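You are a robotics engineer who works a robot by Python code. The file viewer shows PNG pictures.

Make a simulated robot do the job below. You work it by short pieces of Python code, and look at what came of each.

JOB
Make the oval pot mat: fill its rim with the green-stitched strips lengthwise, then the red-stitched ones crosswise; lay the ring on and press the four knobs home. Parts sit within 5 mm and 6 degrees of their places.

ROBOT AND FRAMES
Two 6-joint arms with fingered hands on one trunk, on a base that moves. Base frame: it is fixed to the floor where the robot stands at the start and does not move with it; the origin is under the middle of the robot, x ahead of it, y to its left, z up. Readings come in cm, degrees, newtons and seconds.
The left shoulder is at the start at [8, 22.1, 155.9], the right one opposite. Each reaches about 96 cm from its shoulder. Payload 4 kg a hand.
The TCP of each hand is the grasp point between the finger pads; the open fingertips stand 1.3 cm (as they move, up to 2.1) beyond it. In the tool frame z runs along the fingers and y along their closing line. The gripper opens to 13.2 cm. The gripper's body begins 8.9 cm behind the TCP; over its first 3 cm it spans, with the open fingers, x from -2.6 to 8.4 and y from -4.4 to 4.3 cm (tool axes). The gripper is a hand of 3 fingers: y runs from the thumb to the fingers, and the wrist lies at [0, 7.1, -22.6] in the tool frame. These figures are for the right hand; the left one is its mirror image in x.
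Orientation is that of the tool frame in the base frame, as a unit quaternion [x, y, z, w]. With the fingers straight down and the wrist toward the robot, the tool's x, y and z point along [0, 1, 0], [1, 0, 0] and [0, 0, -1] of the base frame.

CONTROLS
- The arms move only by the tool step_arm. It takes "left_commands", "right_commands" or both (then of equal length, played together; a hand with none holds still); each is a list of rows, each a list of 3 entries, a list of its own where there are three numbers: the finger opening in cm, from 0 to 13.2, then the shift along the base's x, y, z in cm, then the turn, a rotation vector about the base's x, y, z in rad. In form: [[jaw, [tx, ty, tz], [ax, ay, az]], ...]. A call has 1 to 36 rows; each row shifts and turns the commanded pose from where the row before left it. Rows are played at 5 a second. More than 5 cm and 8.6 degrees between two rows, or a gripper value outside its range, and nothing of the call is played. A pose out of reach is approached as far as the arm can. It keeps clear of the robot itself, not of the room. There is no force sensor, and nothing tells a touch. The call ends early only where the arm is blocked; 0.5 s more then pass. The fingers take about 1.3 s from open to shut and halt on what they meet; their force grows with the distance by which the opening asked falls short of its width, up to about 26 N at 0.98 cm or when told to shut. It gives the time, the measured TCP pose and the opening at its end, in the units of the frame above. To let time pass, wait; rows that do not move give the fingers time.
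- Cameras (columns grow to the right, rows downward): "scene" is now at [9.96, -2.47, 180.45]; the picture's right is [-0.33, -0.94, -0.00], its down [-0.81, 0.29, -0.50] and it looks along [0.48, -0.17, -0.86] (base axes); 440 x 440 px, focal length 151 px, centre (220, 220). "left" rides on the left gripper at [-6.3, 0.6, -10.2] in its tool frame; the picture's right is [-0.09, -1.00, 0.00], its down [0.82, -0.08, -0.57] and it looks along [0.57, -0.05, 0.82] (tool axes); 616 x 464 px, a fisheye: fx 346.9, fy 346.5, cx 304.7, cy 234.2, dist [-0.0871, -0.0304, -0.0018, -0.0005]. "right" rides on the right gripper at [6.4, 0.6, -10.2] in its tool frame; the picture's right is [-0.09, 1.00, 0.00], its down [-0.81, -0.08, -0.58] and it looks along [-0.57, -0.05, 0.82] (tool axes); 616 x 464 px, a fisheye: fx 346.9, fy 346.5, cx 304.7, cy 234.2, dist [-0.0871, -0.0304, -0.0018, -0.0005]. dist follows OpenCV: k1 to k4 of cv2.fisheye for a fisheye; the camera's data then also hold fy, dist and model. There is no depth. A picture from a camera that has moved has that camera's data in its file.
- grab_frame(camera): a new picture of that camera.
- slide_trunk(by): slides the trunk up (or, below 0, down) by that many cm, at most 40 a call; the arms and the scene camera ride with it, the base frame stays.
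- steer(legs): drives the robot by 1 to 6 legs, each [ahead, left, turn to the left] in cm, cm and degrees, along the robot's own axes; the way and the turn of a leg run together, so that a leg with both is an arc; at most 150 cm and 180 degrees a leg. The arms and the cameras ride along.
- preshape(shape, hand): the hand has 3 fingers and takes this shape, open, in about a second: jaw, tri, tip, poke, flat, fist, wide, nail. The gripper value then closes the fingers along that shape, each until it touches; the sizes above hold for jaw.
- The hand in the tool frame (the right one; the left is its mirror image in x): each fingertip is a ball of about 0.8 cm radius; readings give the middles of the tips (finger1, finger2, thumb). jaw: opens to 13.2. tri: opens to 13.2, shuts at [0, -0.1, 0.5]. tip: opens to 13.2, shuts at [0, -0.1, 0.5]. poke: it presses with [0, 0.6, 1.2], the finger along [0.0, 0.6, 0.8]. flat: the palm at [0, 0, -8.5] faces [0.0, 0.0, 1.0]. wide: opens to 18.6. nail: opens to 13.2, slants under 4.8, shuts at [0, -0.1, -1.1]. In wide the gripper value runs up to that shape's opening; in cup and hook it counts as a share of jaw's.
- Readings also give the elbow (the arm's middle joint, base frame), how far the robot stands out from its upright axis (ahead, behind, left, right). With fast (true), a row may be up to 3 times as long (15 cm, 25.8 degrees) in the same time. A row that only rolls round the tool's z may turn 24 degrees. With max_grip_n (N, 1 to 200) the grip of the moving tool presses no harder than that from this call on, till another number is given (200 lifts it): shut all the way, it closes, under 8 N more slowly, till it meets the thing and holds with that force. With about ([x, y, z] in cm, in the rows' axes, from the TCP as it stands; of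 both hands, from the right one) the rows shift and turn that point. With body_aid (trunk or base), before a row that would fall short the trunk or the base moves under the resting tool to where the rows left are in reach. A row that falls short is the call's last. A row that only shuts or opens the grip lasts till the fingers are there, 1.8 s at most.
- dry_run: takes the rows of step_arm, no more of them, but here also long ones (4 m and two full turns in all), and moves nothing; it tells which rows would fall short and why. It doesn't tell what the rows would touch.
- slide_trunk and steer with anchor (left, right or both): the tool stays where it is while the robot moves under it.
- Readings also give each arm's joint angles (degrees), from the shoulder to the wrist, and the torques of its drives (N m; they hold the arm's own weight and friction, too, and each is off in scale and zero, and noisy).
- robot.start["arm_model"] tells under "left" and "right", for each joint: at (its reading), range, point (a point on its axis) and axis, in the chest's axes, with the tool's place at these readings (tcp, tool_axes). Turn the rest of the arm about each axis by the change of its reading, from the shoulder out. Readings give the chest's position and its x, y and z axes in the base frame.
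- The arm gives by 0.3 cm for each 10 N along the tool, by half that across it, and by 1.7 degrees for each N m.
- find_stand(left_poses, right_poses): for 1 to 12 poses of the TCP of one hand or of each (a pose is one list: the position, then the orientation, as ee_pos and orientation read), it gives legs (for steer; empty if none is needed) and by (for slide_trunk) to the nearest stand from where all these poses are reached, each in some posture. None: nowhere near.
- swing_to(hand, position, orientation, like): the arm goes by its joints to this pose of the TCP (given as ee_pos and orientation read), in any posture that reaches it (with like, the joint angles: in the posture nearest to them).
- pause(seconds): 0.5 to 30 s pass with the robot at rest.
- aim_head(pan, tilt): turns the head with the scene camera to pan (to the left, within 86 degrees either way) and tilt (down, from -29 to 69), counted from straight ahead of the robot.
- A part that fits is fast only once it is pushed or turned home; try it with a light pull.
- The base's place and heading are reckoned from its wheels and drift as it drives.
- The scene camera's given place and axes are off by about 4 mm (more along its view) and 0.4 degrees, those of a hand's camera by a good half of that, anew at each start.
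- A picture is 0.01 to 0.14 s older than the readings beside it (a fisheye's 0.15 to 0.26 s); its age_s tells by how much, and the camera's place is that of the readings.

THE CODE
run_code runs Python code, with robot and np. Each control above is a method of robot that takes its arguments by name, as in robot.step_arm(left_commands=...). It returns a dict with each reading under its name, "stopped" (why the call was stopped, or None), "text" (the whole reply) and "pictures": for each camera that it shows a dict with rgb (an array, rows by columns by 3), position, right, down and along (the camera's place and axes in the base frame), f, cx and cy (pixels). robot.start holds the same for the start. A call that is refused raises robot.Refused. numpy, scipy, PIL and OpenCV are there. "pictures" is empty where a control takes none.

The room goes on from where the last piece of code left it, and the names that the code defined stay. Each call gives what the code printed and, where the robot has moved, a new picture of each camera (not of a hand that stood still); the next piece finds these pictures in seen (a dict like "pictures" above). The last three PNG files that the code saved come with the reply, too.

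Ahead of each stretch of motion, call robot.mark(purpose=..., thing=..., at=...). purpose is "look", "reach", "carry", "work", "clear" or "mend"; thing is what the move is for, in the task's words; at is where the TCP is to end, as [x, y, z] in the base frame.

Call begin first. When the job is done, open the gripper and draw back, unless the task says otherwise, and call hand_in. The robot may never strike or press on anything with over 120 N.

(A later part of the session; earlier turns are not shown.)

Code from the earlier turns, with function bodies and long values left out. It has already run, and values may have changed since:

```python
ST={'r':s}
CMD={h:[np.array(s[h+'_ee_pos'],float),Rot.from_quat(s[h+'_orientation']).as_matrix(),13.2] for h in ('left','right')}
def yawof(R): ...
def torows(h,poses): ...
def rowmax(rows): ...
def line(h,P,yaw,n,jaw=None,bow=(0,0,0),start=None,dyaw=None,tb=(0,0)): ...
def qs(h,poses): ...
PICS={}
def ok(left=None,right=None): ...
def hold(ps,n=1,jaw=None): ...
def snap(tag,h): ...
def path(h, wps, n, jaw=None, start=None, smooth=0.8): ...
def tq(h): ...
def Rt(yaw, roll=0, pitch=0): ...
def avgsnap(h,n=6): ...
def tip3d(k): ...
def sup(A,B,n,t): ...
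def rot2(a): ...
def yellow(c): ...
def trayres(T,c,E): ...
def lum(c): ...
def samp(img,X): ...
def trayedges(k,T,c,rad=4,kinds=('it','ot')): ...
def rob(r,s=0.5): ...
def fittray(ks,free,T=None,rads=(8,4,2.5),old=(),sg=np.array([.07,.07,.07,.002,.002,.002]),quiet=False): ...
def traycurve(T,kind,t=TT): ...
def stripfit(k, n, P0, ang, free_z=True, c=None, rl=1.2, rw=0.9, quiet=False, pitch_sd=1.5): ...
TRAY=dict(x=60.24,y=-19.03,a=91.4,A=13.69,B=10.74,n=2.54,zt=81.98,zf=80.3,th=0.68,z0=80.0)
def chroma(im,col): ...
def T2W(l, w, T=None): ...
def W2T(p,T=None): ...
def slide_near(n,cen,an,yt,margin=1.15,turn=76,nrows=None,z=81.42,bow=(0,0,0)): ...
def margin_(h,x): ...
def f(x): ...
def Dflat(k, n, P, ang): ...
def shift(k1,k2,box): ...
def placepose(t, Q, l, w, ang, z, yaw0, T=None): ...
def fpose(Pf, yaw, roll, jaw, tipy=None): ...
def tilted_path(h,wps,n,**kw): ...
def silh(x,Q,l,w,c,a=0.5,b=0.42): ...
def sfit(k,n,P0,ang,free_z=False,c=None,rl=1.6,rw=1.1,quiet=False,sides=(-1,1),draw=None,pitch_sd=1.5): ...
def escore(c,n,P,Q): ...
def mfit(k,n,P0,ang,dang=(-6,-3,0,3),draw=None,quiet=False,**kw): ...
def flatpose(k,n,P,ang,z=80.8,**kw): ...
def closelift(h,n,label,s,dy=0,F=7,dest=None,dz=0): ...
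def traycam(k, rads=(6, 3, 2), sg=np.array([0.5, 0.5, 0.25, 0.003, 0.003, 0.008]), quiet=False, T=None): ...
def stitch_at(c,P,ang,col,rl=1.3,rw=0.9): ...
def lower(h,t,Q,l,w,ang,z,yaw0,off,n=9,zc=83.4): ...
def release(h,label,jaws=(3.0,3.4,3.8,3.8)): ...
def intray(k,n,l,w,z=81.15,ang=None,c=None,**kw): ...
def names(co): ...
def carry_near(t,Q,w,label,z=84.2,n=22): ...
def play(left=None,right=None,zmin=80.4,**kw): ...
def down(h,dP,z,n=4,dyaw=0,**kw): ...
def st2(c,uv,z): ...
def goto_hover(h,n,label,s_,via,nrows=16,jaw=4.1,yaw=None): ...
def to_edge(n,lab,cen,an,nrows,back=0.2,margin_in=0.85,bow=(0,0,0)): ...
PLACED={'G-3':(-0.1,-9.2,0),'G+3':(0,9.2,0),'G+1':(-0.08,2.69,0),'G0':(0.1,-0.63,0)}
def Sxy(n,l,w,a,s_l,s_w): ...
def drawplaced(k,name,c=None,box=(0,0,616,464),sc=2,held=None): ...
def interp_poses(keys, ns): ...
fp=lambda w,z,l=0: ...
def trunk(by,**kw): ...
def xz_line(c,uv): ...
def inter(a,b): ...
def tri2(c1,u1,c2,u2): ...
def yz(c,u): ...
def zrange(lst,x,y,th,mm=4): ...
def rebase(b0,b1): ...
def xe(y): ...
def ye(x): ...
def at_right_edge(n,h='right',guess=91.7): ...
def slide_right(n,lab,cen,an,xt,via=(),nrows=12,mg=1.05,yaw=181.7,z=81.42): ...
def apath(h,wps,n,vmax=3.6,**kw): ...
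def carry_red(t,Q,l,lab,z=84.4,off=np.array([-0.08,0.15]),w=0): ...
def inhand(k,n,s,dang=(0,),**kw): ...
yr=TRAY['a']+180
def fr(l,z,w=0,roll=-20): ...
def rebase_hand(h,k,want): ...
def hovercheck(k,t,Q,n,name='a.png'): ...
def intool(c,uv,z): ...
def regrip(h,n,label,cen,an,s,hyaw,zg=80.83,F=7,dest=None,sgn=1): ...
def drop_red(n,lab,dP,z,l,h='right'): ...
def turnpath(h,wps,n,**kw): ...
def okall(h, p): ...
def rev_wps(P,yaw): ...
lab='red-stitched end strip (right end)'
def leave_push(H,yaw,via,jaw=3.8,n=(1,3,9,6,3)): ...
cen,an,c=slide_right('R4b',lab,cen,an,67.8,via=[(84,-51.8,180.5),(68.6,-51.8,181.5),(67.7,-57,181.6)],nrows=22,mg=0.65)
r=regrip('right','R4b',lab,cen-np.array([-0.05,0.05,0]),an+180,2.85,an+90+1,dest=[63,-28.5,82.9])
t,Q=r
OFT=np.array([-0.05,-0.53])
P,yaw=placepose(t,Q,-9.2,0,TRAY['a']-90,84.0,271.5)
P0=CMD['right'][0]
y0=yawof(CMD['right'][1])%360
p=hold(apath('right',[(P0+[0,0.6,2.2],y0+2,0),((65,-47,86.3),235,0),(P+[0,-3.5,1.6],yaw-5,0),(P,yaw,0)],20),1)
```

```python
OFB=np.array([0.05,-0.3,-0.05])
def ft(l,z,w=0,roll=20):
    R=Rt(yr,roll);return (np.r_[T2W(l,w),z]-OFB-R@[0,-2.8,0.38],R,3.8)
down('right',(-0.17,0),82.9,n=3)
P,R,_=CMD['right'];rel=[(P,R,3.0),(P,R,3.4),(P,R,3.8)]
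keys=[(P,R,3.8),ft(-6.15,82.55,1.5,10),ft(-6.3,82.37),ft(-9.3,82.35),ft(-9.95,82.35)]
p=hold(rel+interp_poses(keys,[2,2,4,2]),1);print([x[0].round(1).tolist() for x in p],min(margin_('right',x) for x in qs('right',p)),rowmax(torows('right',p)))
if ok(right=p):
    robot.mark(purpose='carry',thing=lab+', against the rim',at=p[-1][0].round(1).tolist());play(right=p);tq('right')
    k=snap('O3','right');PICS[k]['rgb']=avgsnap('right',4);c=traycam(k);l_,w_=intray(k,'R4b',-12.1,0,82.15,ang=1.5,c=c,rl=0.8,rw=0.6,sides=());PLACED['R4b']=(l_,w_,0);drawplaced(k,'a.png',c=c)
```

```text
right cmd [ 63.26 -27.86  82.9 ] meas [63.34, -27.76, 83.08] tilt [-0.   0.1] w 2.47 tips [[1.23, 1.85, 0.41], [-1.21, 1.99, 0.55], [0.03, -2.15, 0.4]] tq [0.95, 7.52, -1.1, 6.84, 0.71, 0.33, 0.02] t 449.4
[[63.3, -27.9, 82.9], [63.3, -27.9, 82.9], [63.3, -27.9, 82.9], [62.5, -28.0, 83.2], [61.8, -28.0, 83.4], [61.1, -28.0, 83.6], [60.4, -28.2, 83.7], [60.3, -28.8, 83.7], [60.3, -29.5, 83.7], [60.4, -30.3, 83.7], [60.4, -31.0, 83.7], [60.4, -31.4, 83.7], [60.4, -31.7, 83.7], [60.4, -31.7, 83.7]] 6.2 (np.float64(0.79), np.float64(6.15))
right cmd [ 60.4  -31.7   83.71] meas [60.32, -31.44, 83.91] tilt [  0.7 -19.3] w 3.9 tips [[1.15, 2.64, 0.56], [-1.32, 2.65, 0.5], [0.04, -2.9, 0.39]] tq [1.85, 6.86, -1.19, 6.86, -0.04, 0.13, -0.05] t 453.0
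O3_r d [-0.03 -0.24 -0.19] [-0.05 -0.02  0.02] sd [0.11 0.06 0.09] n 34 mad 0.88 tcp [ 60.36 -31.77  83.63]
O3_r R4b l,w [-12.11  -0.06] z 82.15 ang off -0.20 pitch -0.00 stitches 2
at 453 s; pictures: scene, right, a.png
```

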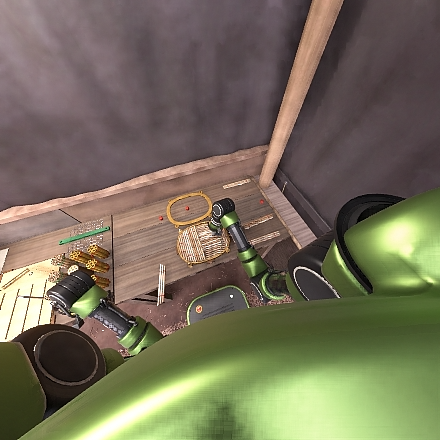

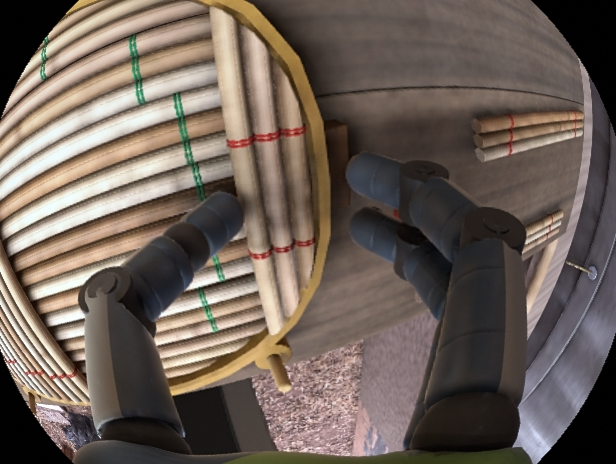

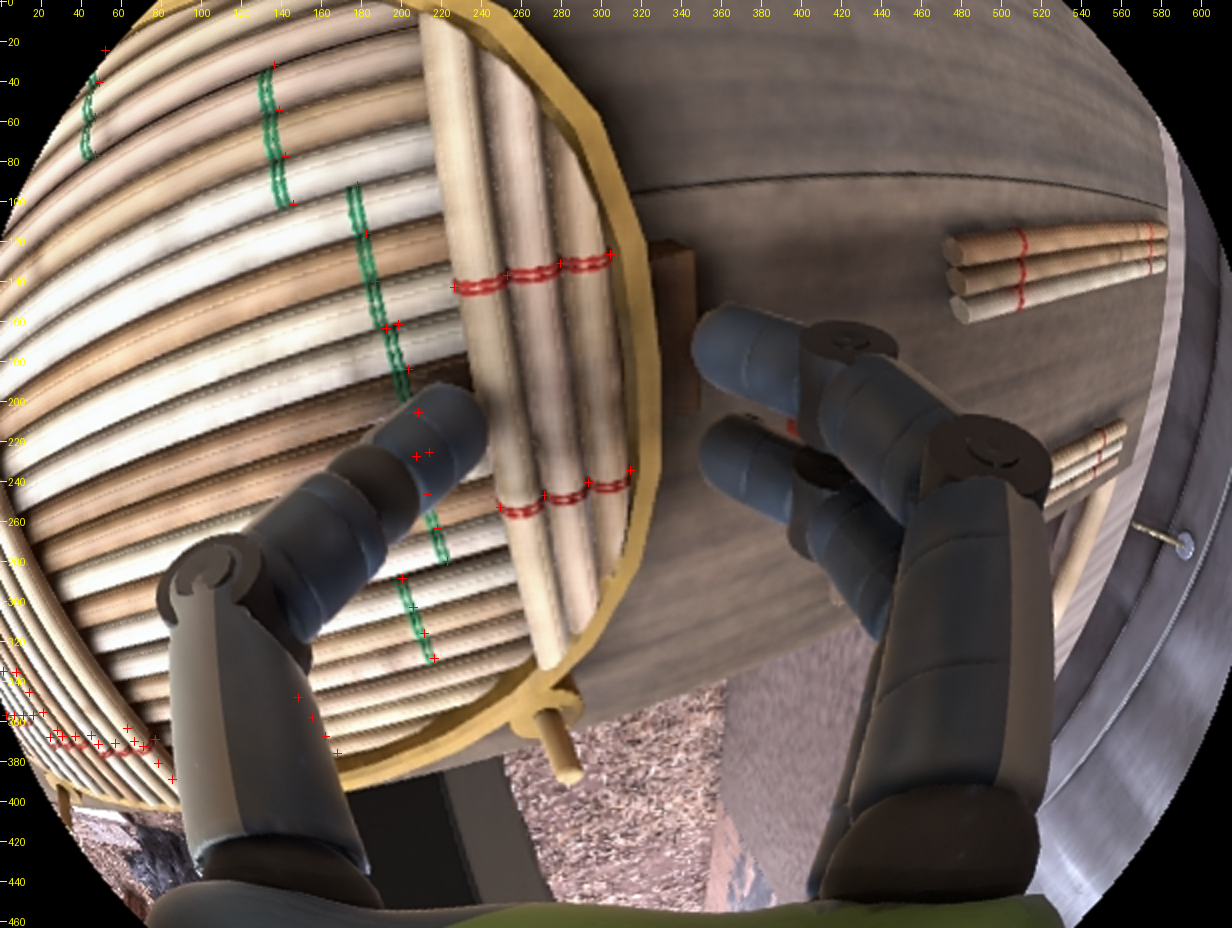

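```python
lab='red-stitched middle strip';P0,Rc0,_=CMD['right'];s_=[50.2,-51.35,90.2];H=np.array([s_[0]+0.1,s_[1],84.7])
keys=[(P0,Rc0,3.8),(P0+[0,0.4,1.0],Rc0,3.8),(P0+[-0.5,-2,3.0],Rt(263,12),3.8),(np.array([55,-43,87.]),Rt(220),3.8),(np.array([50.8,-50,86.3]),Rt(185),3.8),(H,Rt(180.3),3.8)]
p=hold(interp_poses(keys,[1,2,7,5,3]),1);print(rowmax(torows('right',p)),min(margin_('right',q) for q in qs('right',p)))
if ok(right=p):
    robot.mark(purpose='reach',thing=lab,at=[50.2,-51.4,81.4]);play(right=p);tq('right');k=snap('P1','right');PICS[k]['rgb']=avgsnap('right',3);cen,an=flatpose(k,'R0',s_[:2],90.2,dang=(0,));print(cen,an)
    cen,an,c=slide_right('R0',lab,cen,an,51.0,nrows=10,mg=0.7)
```

```text
(np.float64(1.64), np.float64(7.0)) 4.5
right cmd [ 50.3  -51.35  84.7 ] meas [50.2, -51.31, 84.77] tilt [-0.1  0.1] w 3.86 tips [[1.15, 2.64, 0.56], [-1.32, 2.65, 0.5], [-0.02, -2.78, 0.39]] tq [1.54, 1.49, -1.09, 7.19, 0.44, 0.68, 0.0] t 457.1
score 0.35 P1_r R0 top centre [ 50.29 -51.32  80.8 ] ang 89.80 pitch -0.01 roll 0.00 stitches 2 edges 64 med 0.25 mad 0.29
[ 50.29231689 -51.30908268  80.80047638] 89.80066033110519
joint margin 16.8
right cmd [ 51.   -66.97  81.42] meas [50.98, -66.88, 81.66] tilt [ 0.4 -0.1] w 2.62 tips [[1.19, 1.95, 0.53], [-1.26, 1.9, 0.53], [0.05, -1.94, 0.25]] tq [1.79, 5.96, -1.04, 5.75, 0.08, 0.58, -0.14] t 461.6
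score 0.35 edge_r R0 top centre [ 51.13 -66.6   80.8 ] ang 91.56 pitch -0.02 roll 0.00 stitches 2 edges 52 med -0.24 mad 0.54
tcp [ 51.09 -66.9   81.62] edge pts [[42.02, -68.59], [43.0, -67.76], [44.0, -67.77], [58.0, -67.45], [59.0, -67.42], [60.0, -67.4]] edge -67.66 (map -67.67) margin 1.06
at 462 s; pictures: scene, right, a.png
```

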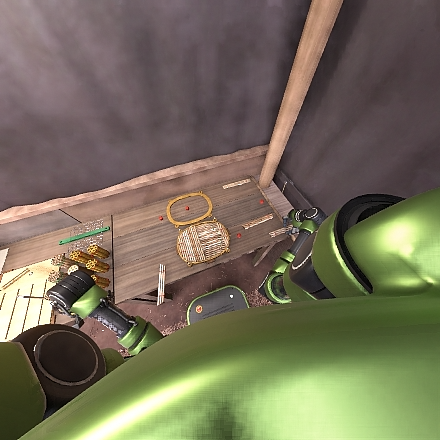

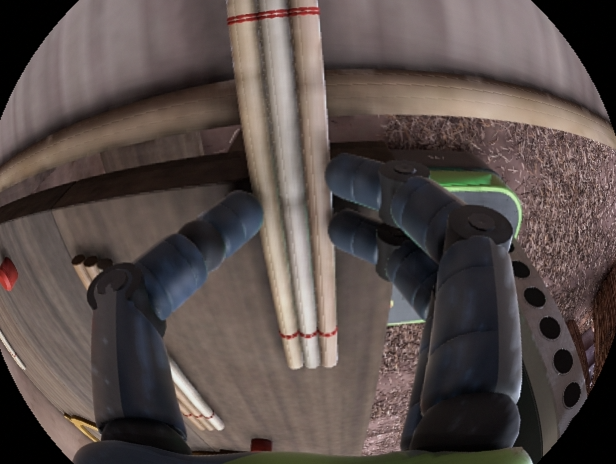

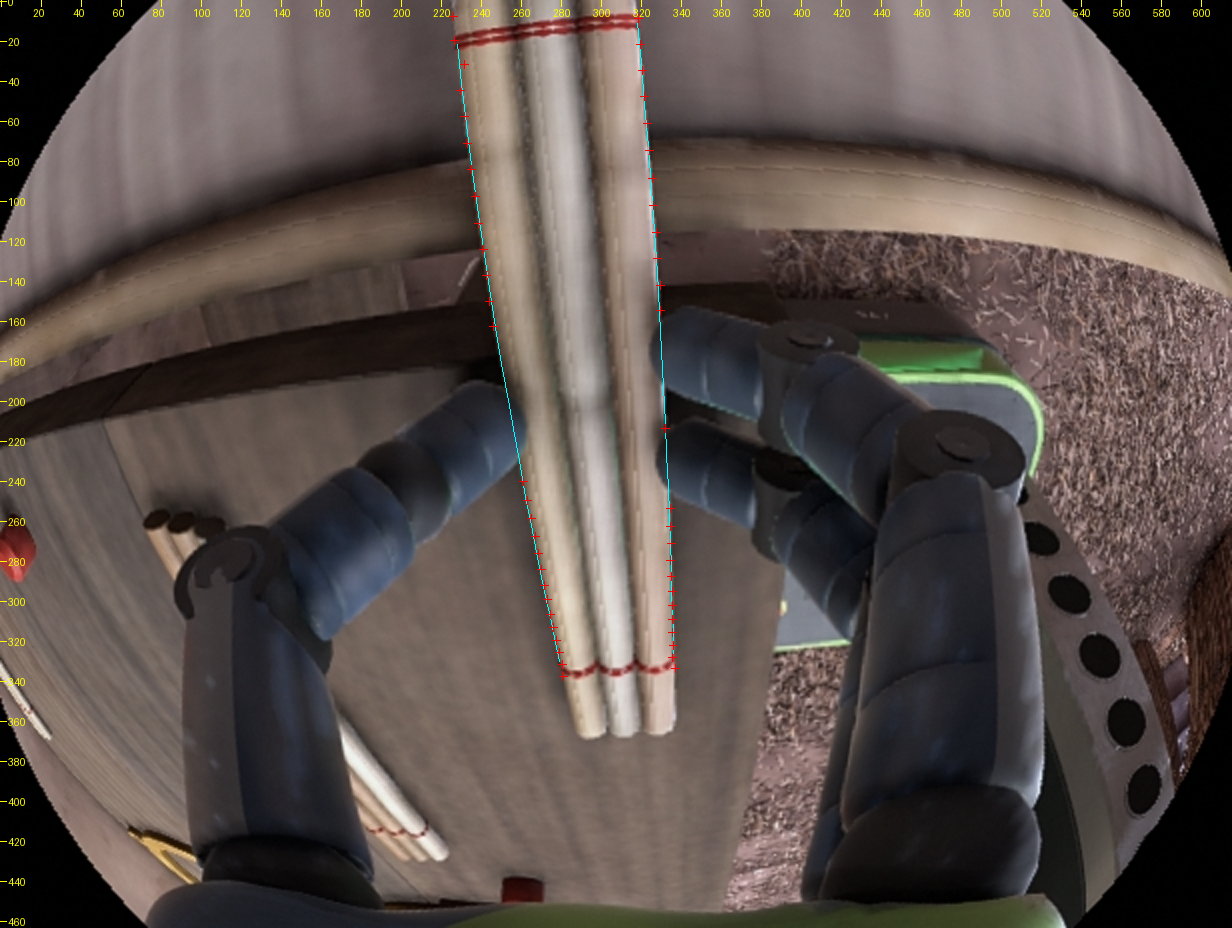

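```python
r=regrip('right','R0',lab,cen-np.array([-0.03,0.0,0]),an+180,3.1,an+90,dest=[63,-19,83.9])
if r is not None and abs(r[0][2]+0.1)<0.45:
    t,Q=r;k=carry_red(t,Q,0.05,lab,z=84.6,off=np.array([0.0,-0.52]));p_,a_=hovercheck(k,t,Q,'R0')
```

```text
right cmd [ 51.25 -69.7   80.83] meas [51.36, -69.58, 80.87] tilt [ 0.2 -0.1] w 3.66 tips [[1.18, 2.69, 0.59], [-1.26, 2.67, 0.43], [0.03, -2.86, 0.5]] tq [0.93, 7.47, -1.07, 7.26, 0.63, 0.54, -0.03] t 464.0
tmp_r R0 in hand: top centre (tool) [-3.02  0.22  0.1 ] yaw off -0.63 pitch -0.18 roll -0.08 stitches 2
z 80.87311290997081
right cmd [ 51.03 -69.7   80.83] meas [50.95, -69.53, 81.02] tilt [ 0.2 -0.2] w 2.77 tips [[1.15, 2.24, 0.5], [-1.21, 2.17, 0.53], [0.0, -2.06, 0.36]] tq [1.14, 7.43, -1.13, 7.55, 0.72, 0.46, 0.03] t 465.6
tmp1_r R0 in hand: top centre (tool) [-3.1   0.11 -0.09] yaw off -0.66 pitch -0.14 roll 1.64 stitches 2
right cmd [ 51.03 -69.7   81.83] meas [50.92, -69.72, 81.91] tilt [ 0.2 -0.2] w 2.76 tips [[1.09, 2.1, 0.56], [-1.18, 2.17, 0.42], [0.03, -2.08, 0.34]] tq [1.24, 7.39, -1.09, 7.86, 0.73, 0.37, 0.06] t 466.7
tmp2_r R0 in hand: top centre (tool) [-3.11  0.1  -0.04] yaw off -0.59 pitch -0.92 roll 1.53 stitches 2
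rows 24 margin 10.4
right cmd [ 63.22 -18.76  84.6 ] meas [63.18, -18.68, 84.61] tilt [-0.   0.2] w 2.76 tips [[1.09, 2.1, 0.56], [-1.18, 2.17, 0.42], [0.03, -2.08, 0.34]] tq [0.91, 8.79, -1.08, 6.88, 0.88, 0.48, 0.0] t 471.7
held at [ 0.62 -0.01] [ 63.19 -18.7   84.56]
hov_r d [ 0.04 -0.47  0.01] [-0.07  0.04 -0.01] sd [0.03 0.08 0.05] n 88 mad 0.61 tcp [ 63.23 -19.17  84.57]
true l,w [0.14 0.01] ang off 0.32 true-cmd [ 0.01 -0.41 -0.03]
at 472 s; pictures: scene, right, a.png
```

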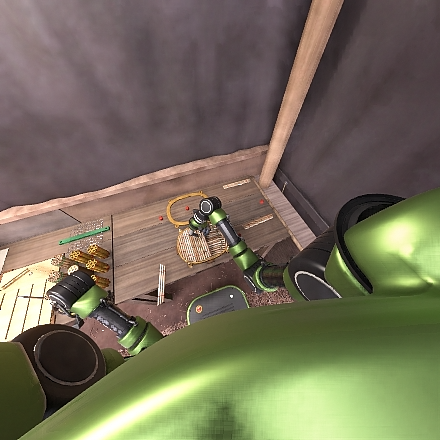

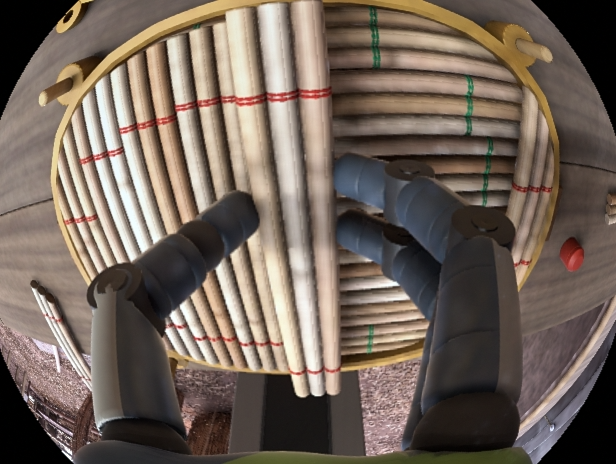

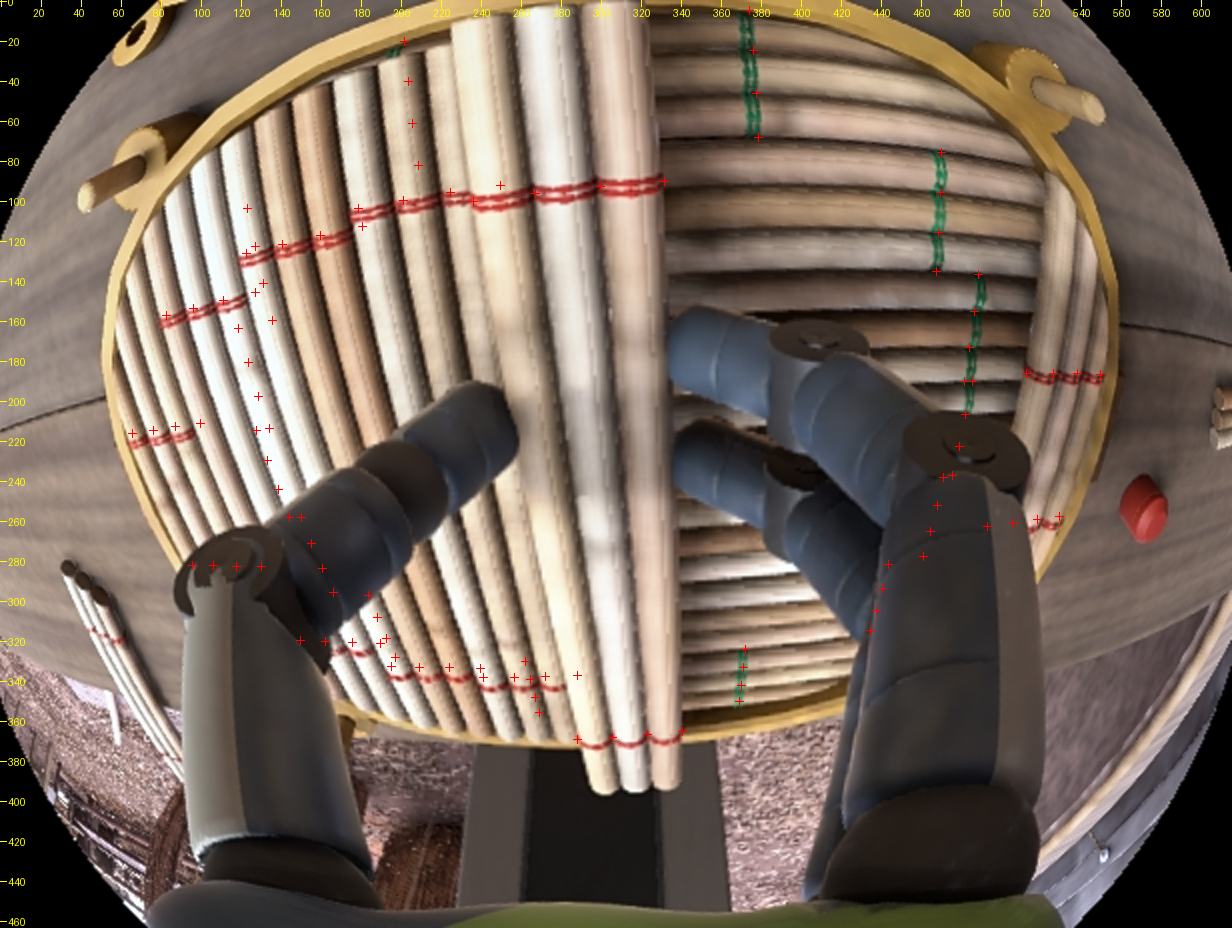

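```python
drop_red('R0',lab,(0.0,-0.08),83.85,0.05)
```

```text
right cmd [ 63.22 -18.84  83.85] meas [63.25, -18.65, 83.9] tilt [-0.   0.2] w 2.87 tips [[1.09, 2.1, 0.56], [-1.18, 2.17, 0.42], [0.01, -2.19, 0.31]] tq [1.38, 7.88, -1.07, 7.3, 0.77, 0.45, 0.0] t 473.5
put_r d [ 0.06 -0.36 -0.14] [-0.02  0.03  0.2 ] sd [0.03 0.09 0.04] n 98 mad 0.56 tcp [ 63.18 -19.18  83.79]
R0 l,w [0.26 0.11] ang off 0.59 stitches 1
at 475 s; pictures: scene, right, a.png
```

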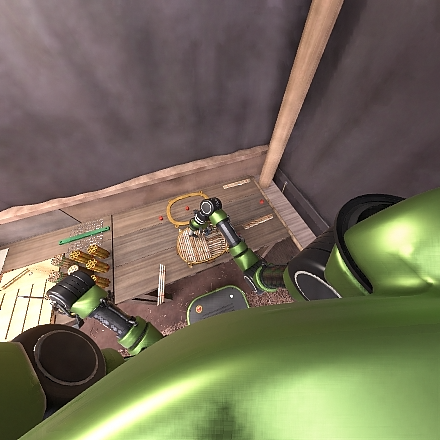

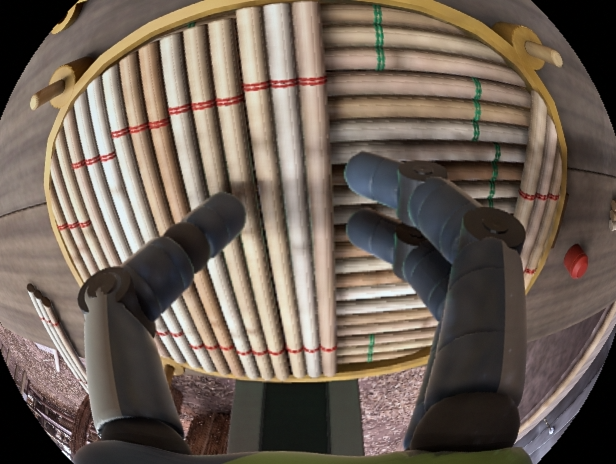

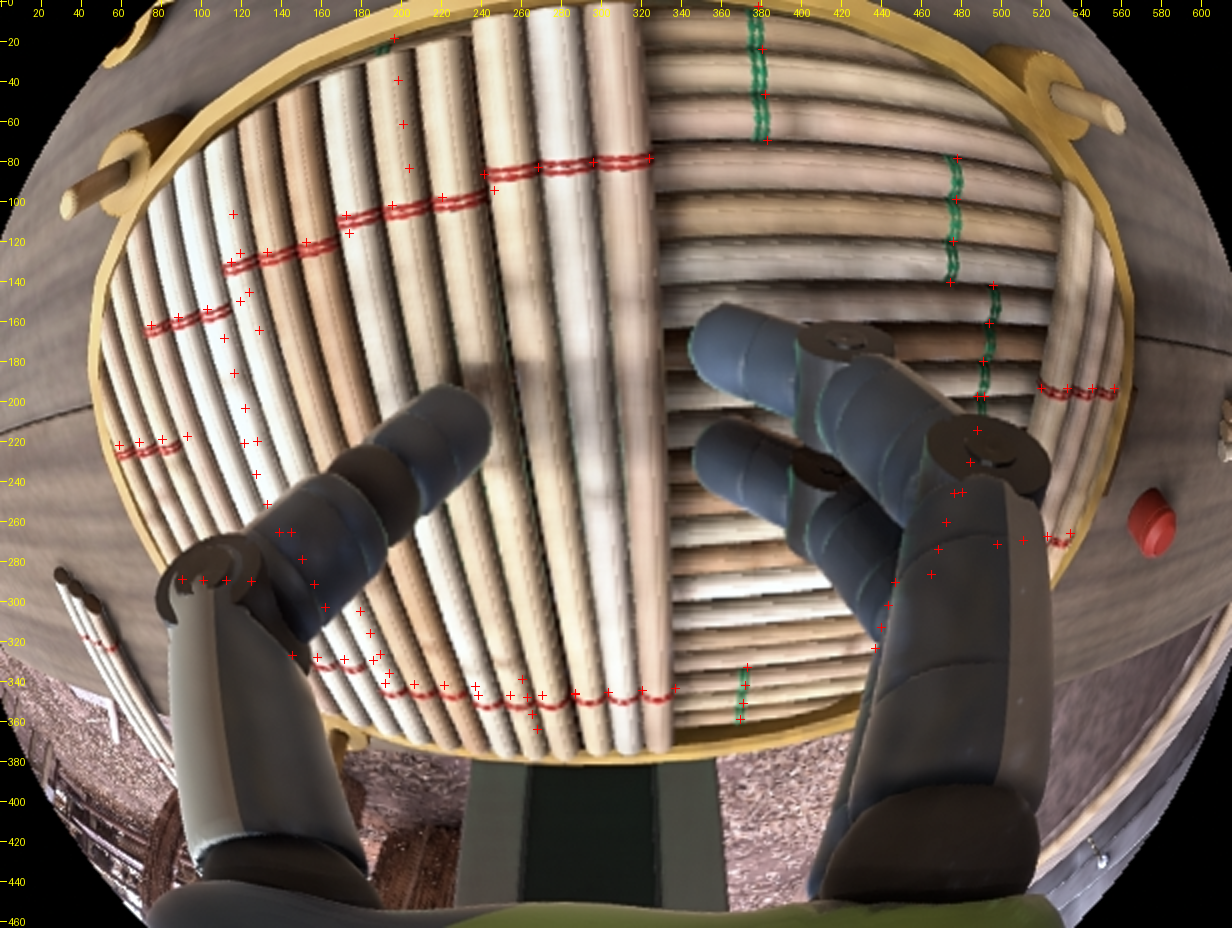

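```python
PLACED['R0']=(0.2,0.1,0)
lab='red-stitched strip (next to the middle, right side)';s_=[94.17,-53.67,90.6];P0=CMD['right'][0];H=np.array([92.25,-53.75,83.6])
p=hold(apath('right',[(P0+[0.3,-0.5,2.8],268,3.8),((74,-35,87.2),228,5),((89,-51.5,86.2),185,7),(H,180.6,7)],22),1)
print(len(p),min(margin_('right',x) for x in qs('right',p)),max(x[7] for x in qs('right',p)))
if ok(right=p):
    robot.mark(purpose='reach',thing=lab,at=[92.3,-53.7,81.4]);play(right=p);tq('right');print(ST['r']['stands out']);k=snap('Q1','right');PICS[k]['rgb']=avgsnap('right',3)
    r_=mfit(k,'R1b',(94.17,-53.67,80.8),90.6,dang=(0,));c=r_[2];print(c['tcp'],'thumb tip',c['tcp']+c['R']@ST['r']['right_fingertips'][2])
```

```text
23 13.9 69.7753219087292
right cmd [ 92.25 -53.75  83.6 ] meas [92.12, -53.79, 83.7] tilt [ 0.1 -0.1] w 6.9 tips [[1.18, 4.3, 0.55], [-1.19, 4.26, 0.59], [0.0, -4.44, 0.41]] tq [0.86, 18.72, -1.09, 8.1, 0.21, 0.57, 0.05] t 480.5
[83.4, 29.0, 48.5, 47.6]
score 0.39 Q1_r R1b top centre [ 94.13 -53.69  80.8 ] ang 90.53 pitch -0.01 roll 0.00 stitches 2 edges 64 med 0.10 mad 0.50
[ 92.18680375 -53.76689257  83.62355042] thumb tip [ 96.62695873 -53.70385516  83.2201275 ]
at 480 s; pictures: scene, right
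```

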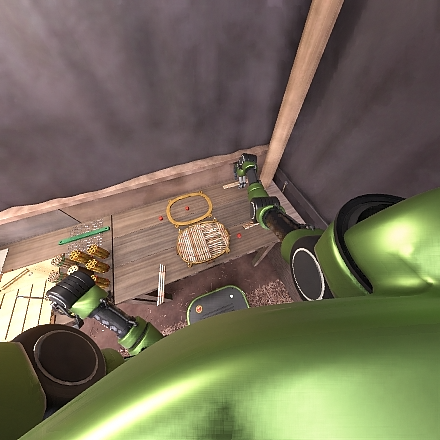

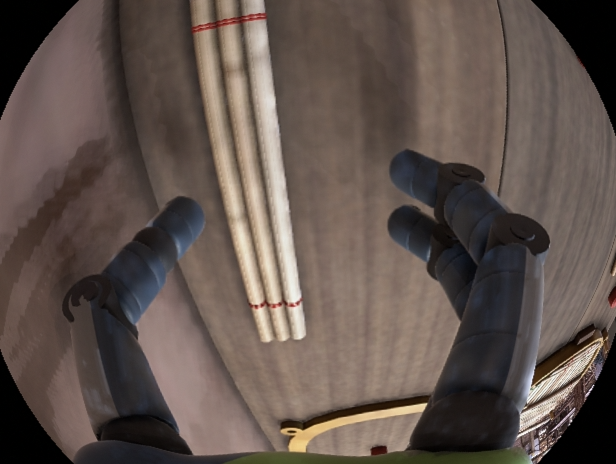

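```python
P0,Rn,_=CMD['right'];P=np.array([P0[0]+0.03,P0[1]+0.08,81.36])
a=[(np.r_[P[:2],z],Rn,7.0) for z in (83.0,82.2,81.6,81.36)]
b=[(P,Rn,j) for j in (6.2,5.4,4.6,3.8,0)]
end=np.array([67.9,ye(67.9)+0.72,81.42])
s1=hold(path('right',[((86,-49.3,81.38),181,0),((68.4,-49.3,81.42),181.5,0),((67.8,-56,81.42),181.6,0),(end,181.7,0)],25,start=b[-1]),1)
print(min(margin_('right',x) for x in qs('right',a+b+s1)),len(a+b+s1))
if ok(right=a+b+s1):
    robot.mark(purpose='carry',thing=lab+', to the table edge for a deeper grip',at=end.round(1).tolist())
    play(right=a+b+s1,max_grip_n=4);tq('right');cen,an,c=at_right_edge('R1b')
```

```text
8.9 35
right cmd [ 67.9  -66.44  81.42] meas [67.87, -66.41, 81.59] tilt [-0.1  0.1] w 2.29 tips [[1.1, 2.02, 0.54], [-1.24, 2.01, 0.49], [0.04, -2.03, 0.39]] tq [1.95, 10.37, -1.06, 5.86, 0.0, 0.61, -0.12] t 489.5
score 0.39 edge_r R1b top centre [ 67.89 -66.4   80.8 ] ang 91.05 pitch 0.00 roll 0.00 stitches 1 edges 49 med -0.14 mad 0.56
tcp [ 67.94 -66.4   81.61] edge pts [[58.9, -67.22], [59.9, -67.2], [60.9, -67.18], [74.89, -66.77], [75.89, -66.76], [76.89, -66.73]] edge -66.98 (map -67.16) margin 0.58
at 490 s; pictures: scene, right, a.png
```

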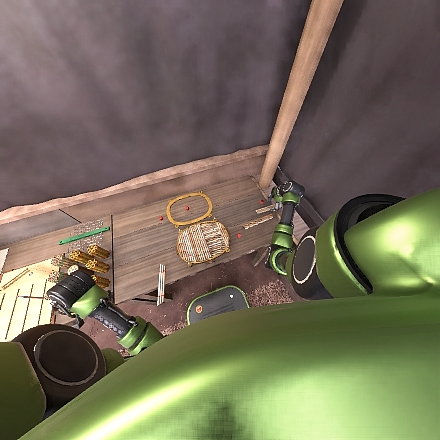

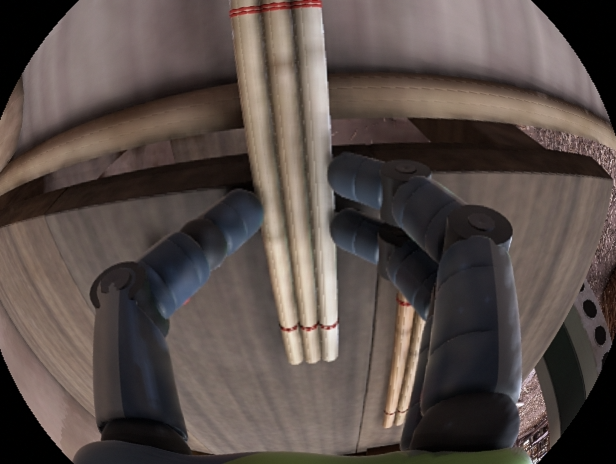

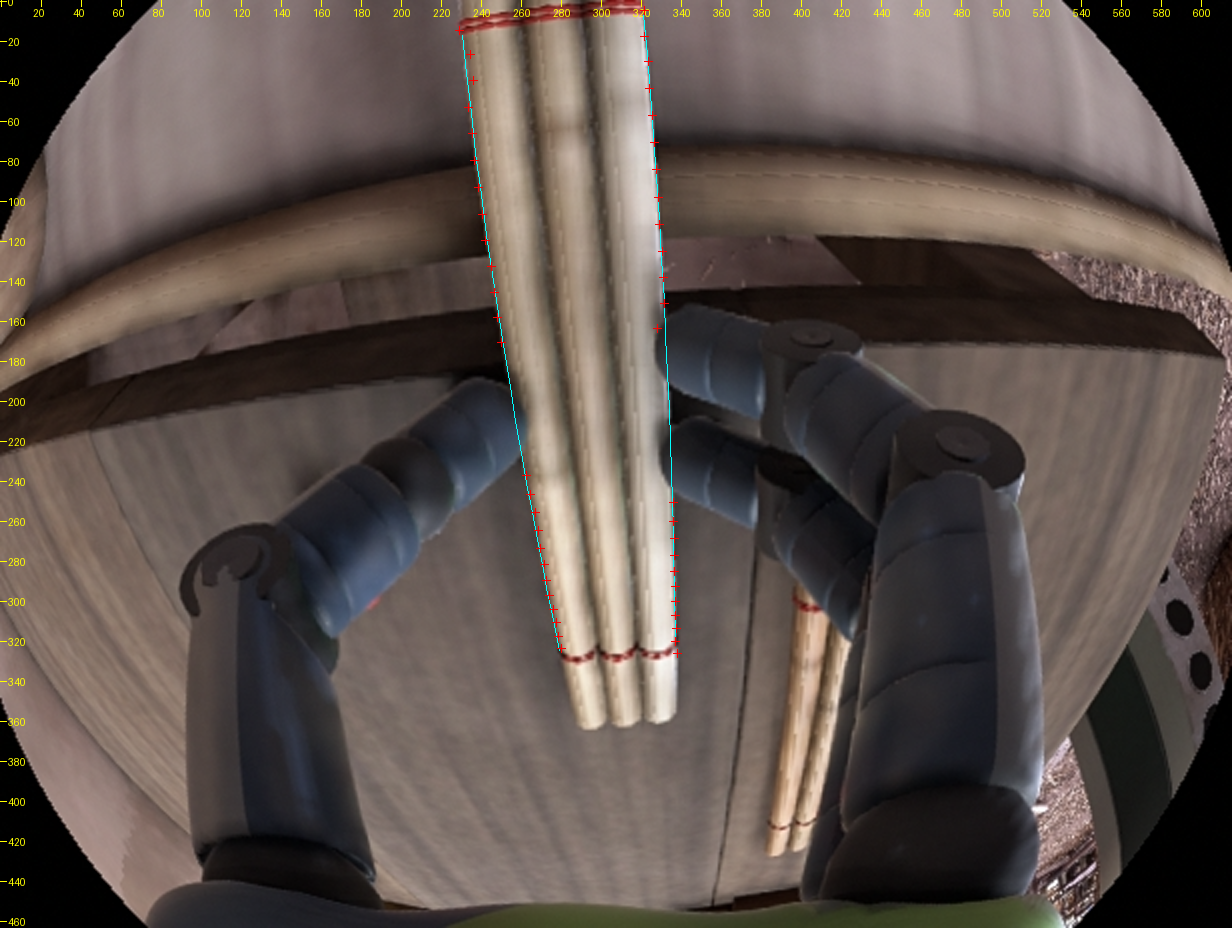

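```python
play(right=hold(line('right',CMD['right'][0]+[0,0.35,0],181.7,2,jaw=0),1));cen,an,c=at_right_edge('R1b');cen=cen-[0,0.1,0]
r=regrip('right','R1b',lab,cen-np.array([-0.05,0.0,0]),an+180,3.05,an+90,dest=[63,-22,83.9])
if r is not None and abs(r[0][2]+0.1)<0.45:
    t,Q=r;k=carry_red(t,Q,-2.92,lab,z=84.6,off=np.array([0.0,-0.42]));p_,a_=hovercheck(k,t,Q,'R1b')
```

```text
score 0.38 edge_r R1b top centre [ 67.93 -66.28  80.8 ] ang 90.67 pitch 0.00 roll -0.00 stitches 1 edges 50 med -0.57 mad 0.94
tcp [ 67.96 -66.32  81.68] edge pts [[58.89, -67.02], [59.89, -66.99], [60.89, -66.97], [74.89, -66.59], [75.89, -66.59], [76.89, -66.57]] edge -66.78 (map -67.16) margin 0.50
right cmd [ 68.01 -69.43  80.83] meas [68.02, -69.49, 80.9] tilt [ 0.2 -0.2] w 3.78 tips [[1.24, 2.7, 0.44], [-1.26, 2.71, 0.54], [-0.11, -2.78, 0.38]] tq [0.99, 12.42, -1.06, 7.44, 0.61, 0.61, -0.01] t 493.1
tmp_r R1b in hand: top centre (tool) [-3.04  0.16 -0.08] yaw off -0.09 pitch -0.05 roll -0.29 stitches 2
z 80.88081971668979
right cmd [ 67.86 -69.43  80.83] meas [67.77, -69.4, 80.78] tilt [ 0.2 -0.2] w 3.0 tips [[1.17, 2.28, 0.55], [-1.24, 2.14, 0.53], [-0.01, -2.09, 0.3]] tq [1.21, 12.21, -1.09, 7.64, 0.58, 0.61, 0.01] t 494.5
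tmp1_r R1b in hand: top centre (tool) [-3.01  0.02 -0.19] yaw off -1.40 pitch 0.06 roll -0.09 stitches 2
right cmd [ 67.86 -69.43  81.83] meas [67.64, -69.44, 81.81] tilt [ 0.2 -0.2] w 2.96 tips [[1.17, 2.28, 0.55], [-1.24, 2.14, 0.53], [-0.01, -2.09, 0.3]] tq [1.0, 12.41, -1.1, 8.05, 0.55, 0.47, 0.06] t 495.5
tmp2_r R1b in hand: top centre (tool) [-3.02  0.03 -0.19] yaw off -1.48 pitch -0.08 roll 0.99 stitches 2
rows 23 margin 10.4
right cmd [ 63.22 -21.86  84.6 ] meas [63.09, -21.76, 84.59] tilt [0.3 0. ] w 2.92 tips [[1.21, 2.13, 0.53], [-1.24, 2.14, 0.53], [-0.04, -2.17, 0.28]] tq [1.35, 7.68, -1.07, 7.32, 0.79, 0.38, 0.01] t 500.8
held at [-2.42 -0.09] [ 63.12 -21.76  84.6 ]
hov_r d [ 0.07 -0.37 -0.11] [-0.04  0.01  0.  ] sd [0.04 0.08 0.05] n 70 mad 0.52 tcp [ 63.19 -22.13  84.49]
true l,w [-2.78 -0.02] ang off 0.28 true-cmd [-0.03 -0.27 -0.11]
at 501 s; pictures: scene, right, a.png
```

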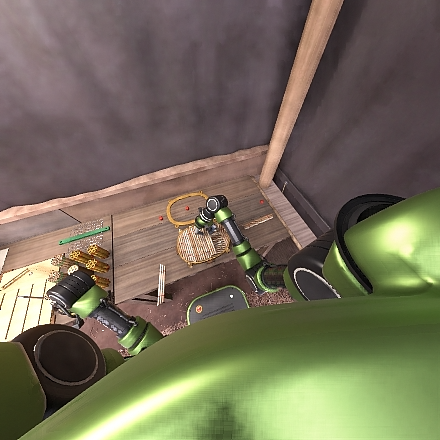

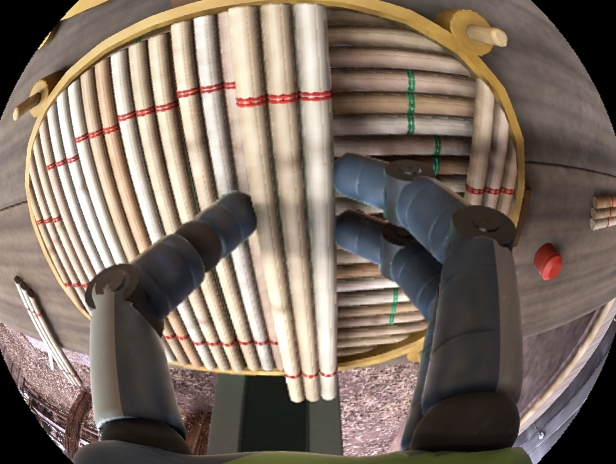

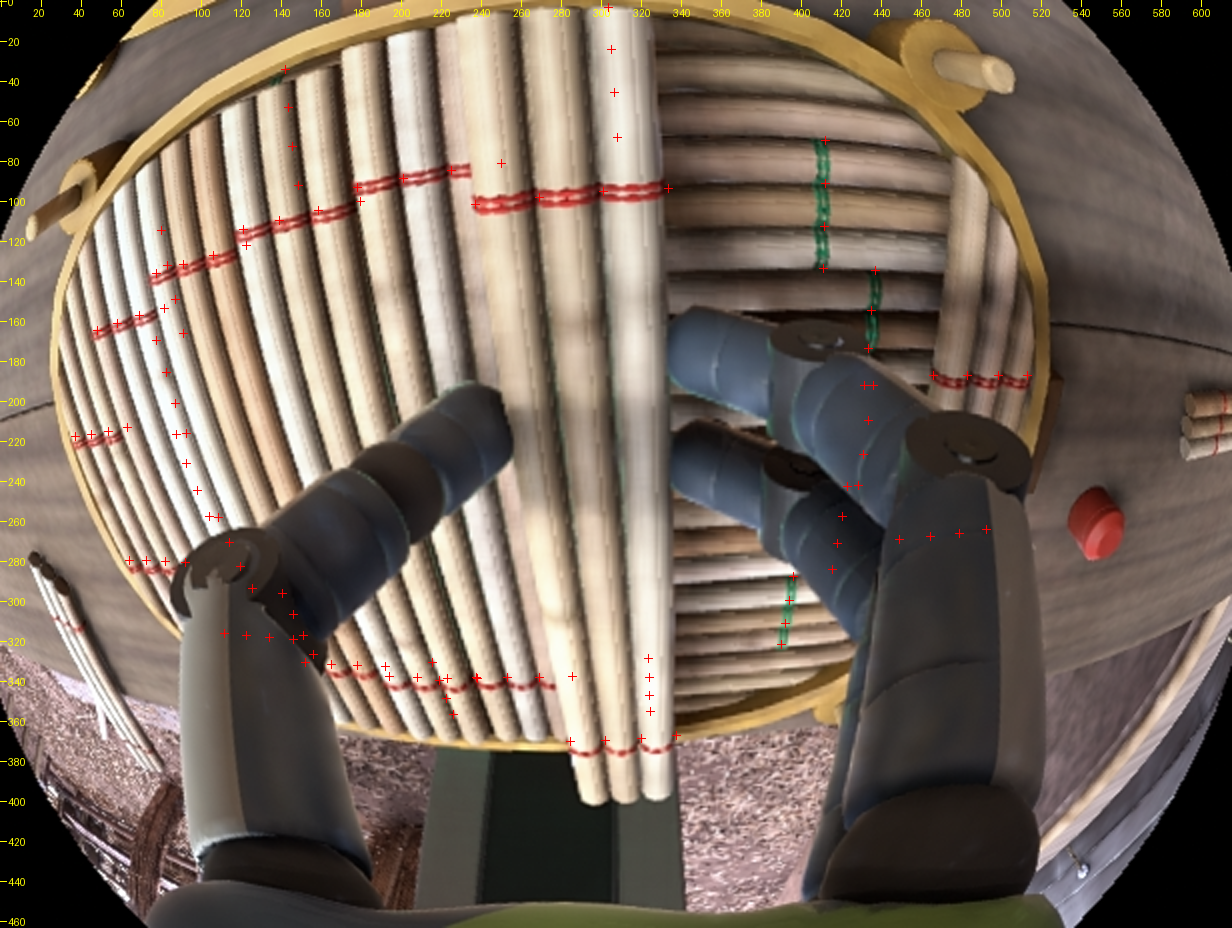

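```python
drop_red('R1b',lab,(0.02,-0.15),83.9,-2.92)
```

```text
right cmd [ 63.24 -22.01  83.9 ] meas [63.14, -22.06, 83.96] tilt [0.3 0. ] w 2.92 tips [[1.21, 2.13, 0.53], [-1.24, 2.14, 0.53], [-0.04, -2.17, 0.28]] tq [1.61, 7.42, -1.1, 7.51, 0.73, 0.43, -0.01] t 501.9
put_r d [ 0.03 -0.28 -0.18] [-0.03  0.01  0.02] sd [0.03 0.08 0.04] n 92 mad 0.55 tcp [ 63.21 -22.41  83.78]
R1b l,w [-2.72  0.15] ang off -0.09 stitches 2
at 503 s; pictures: scene, right, a.png
```

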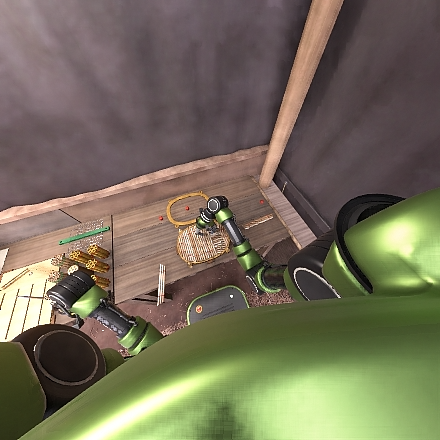

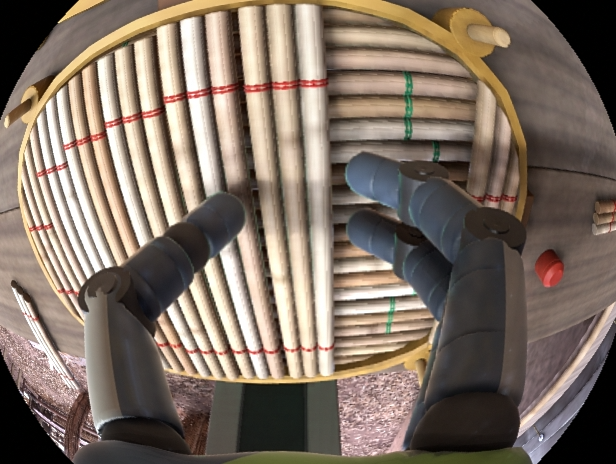

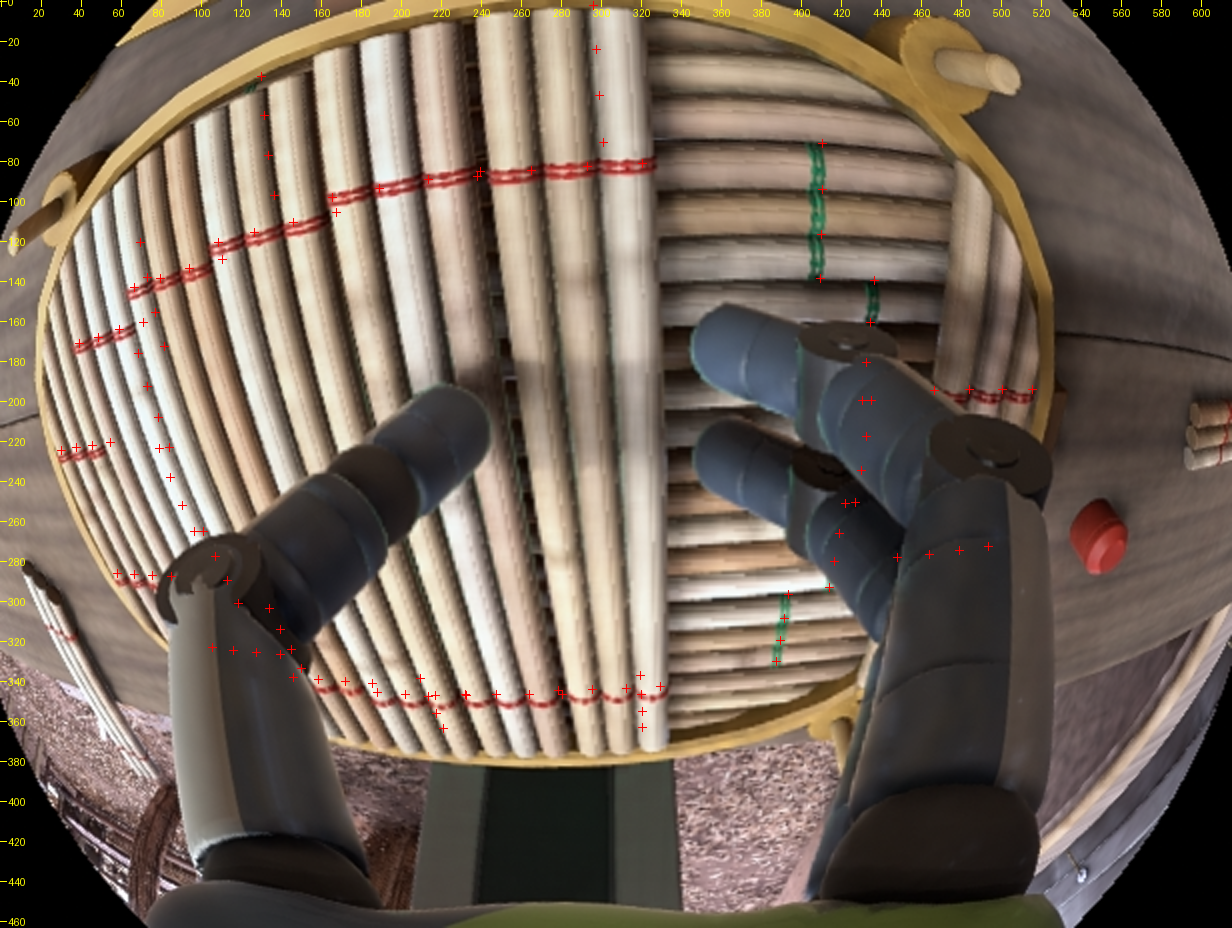

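```python
PLACED['R1b']=(-2.95,0.13,0)
lab='red-stitched strip (second from the middle, right side)';s_=[61.3,-54.1,94.5];P0=CMD['right'][0];H=np.array([s_[0]+0.05,s_[1],84.7])
p=hold(apath('right',[(P0+[0,-0.5,2.7],268,3.8),((62,-38,87.0),228,3.8),((61.4,-51.5,86.3),189,3.8),(H,184.5,3.8)],18),1)
print(len(p),min(margin_('right',x) for x in qs('right',p)))
if ok(right=p):
    robot.mark(purpose='reach',thing=lab,at=[61.3,-54.1,81.4]);play(right=p);tq('right');k=snap('S1','right');PICS[k]['rgb']=avgsnap('right',3);cen,an=flatpose(k,'R2a',s_[:2],94.5,dang=(0,));print(cen,an)
    cen,an,c=slide_right('R2a',lab,cen,an,62.1,nrows=9,mg=0.75,yaw=183)
```

```text
19 13.6
right cmd [ 61.35 -54.1   84.7 ] meas [61.29, -54.31, 84.58] tilt [0.2 0.2] w 3.82 tips [[1.14, 2.65, 0.46], [-1.21, 2.61, 0.47], [-0.01, -2.77, 0.44]] tq [1.55, 6.51, -1.1, 7.2, 0.51, 0.69, -0.02] t 507.4
score 0.37 S1_r R2a top centre [ 61.3  -54.21  80.8 ] ang 93.88 pitch -0.00 roll -0.00 stitches 2 edges 47 med -0.46 mad 1.19
[ 61.33532941 -54.00207025  80.80000935] 93.87653623125229
joint margin 24.9
right cmd [ 62.1  -66.59  81.42] meas [62.13, -66.56, 81.54] tilt [-0.2 -0. ] w 2.52 tips [[1.18, 2.07, 0.48], [-1.2, 2.06, 0.57], [0.07, -1.94, 0.3]] tq [1.51, 8.98, -1.11, 6.2, 0.08, 0.65, -0.08] t 511.8
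score 0.38 edge_r R2a top centre [ 62.12 -66.45  80.8 ] ang 93.86 pitch -0.01 roll 0.00 stitches 2 edges 48 med -0.39 mad 1.21
tcp [ 62.2  -66.61  81.49] edge pts [[53.1, -67.62], [54.1, -67.58], [55.1, -67.56], [69.1, -67.2], [70.1, -67.19], [71.1, -67.14]] edge -67.38 (map -67.34) margin 0.93
at 512 s; pictures: scene, right, a.png
```

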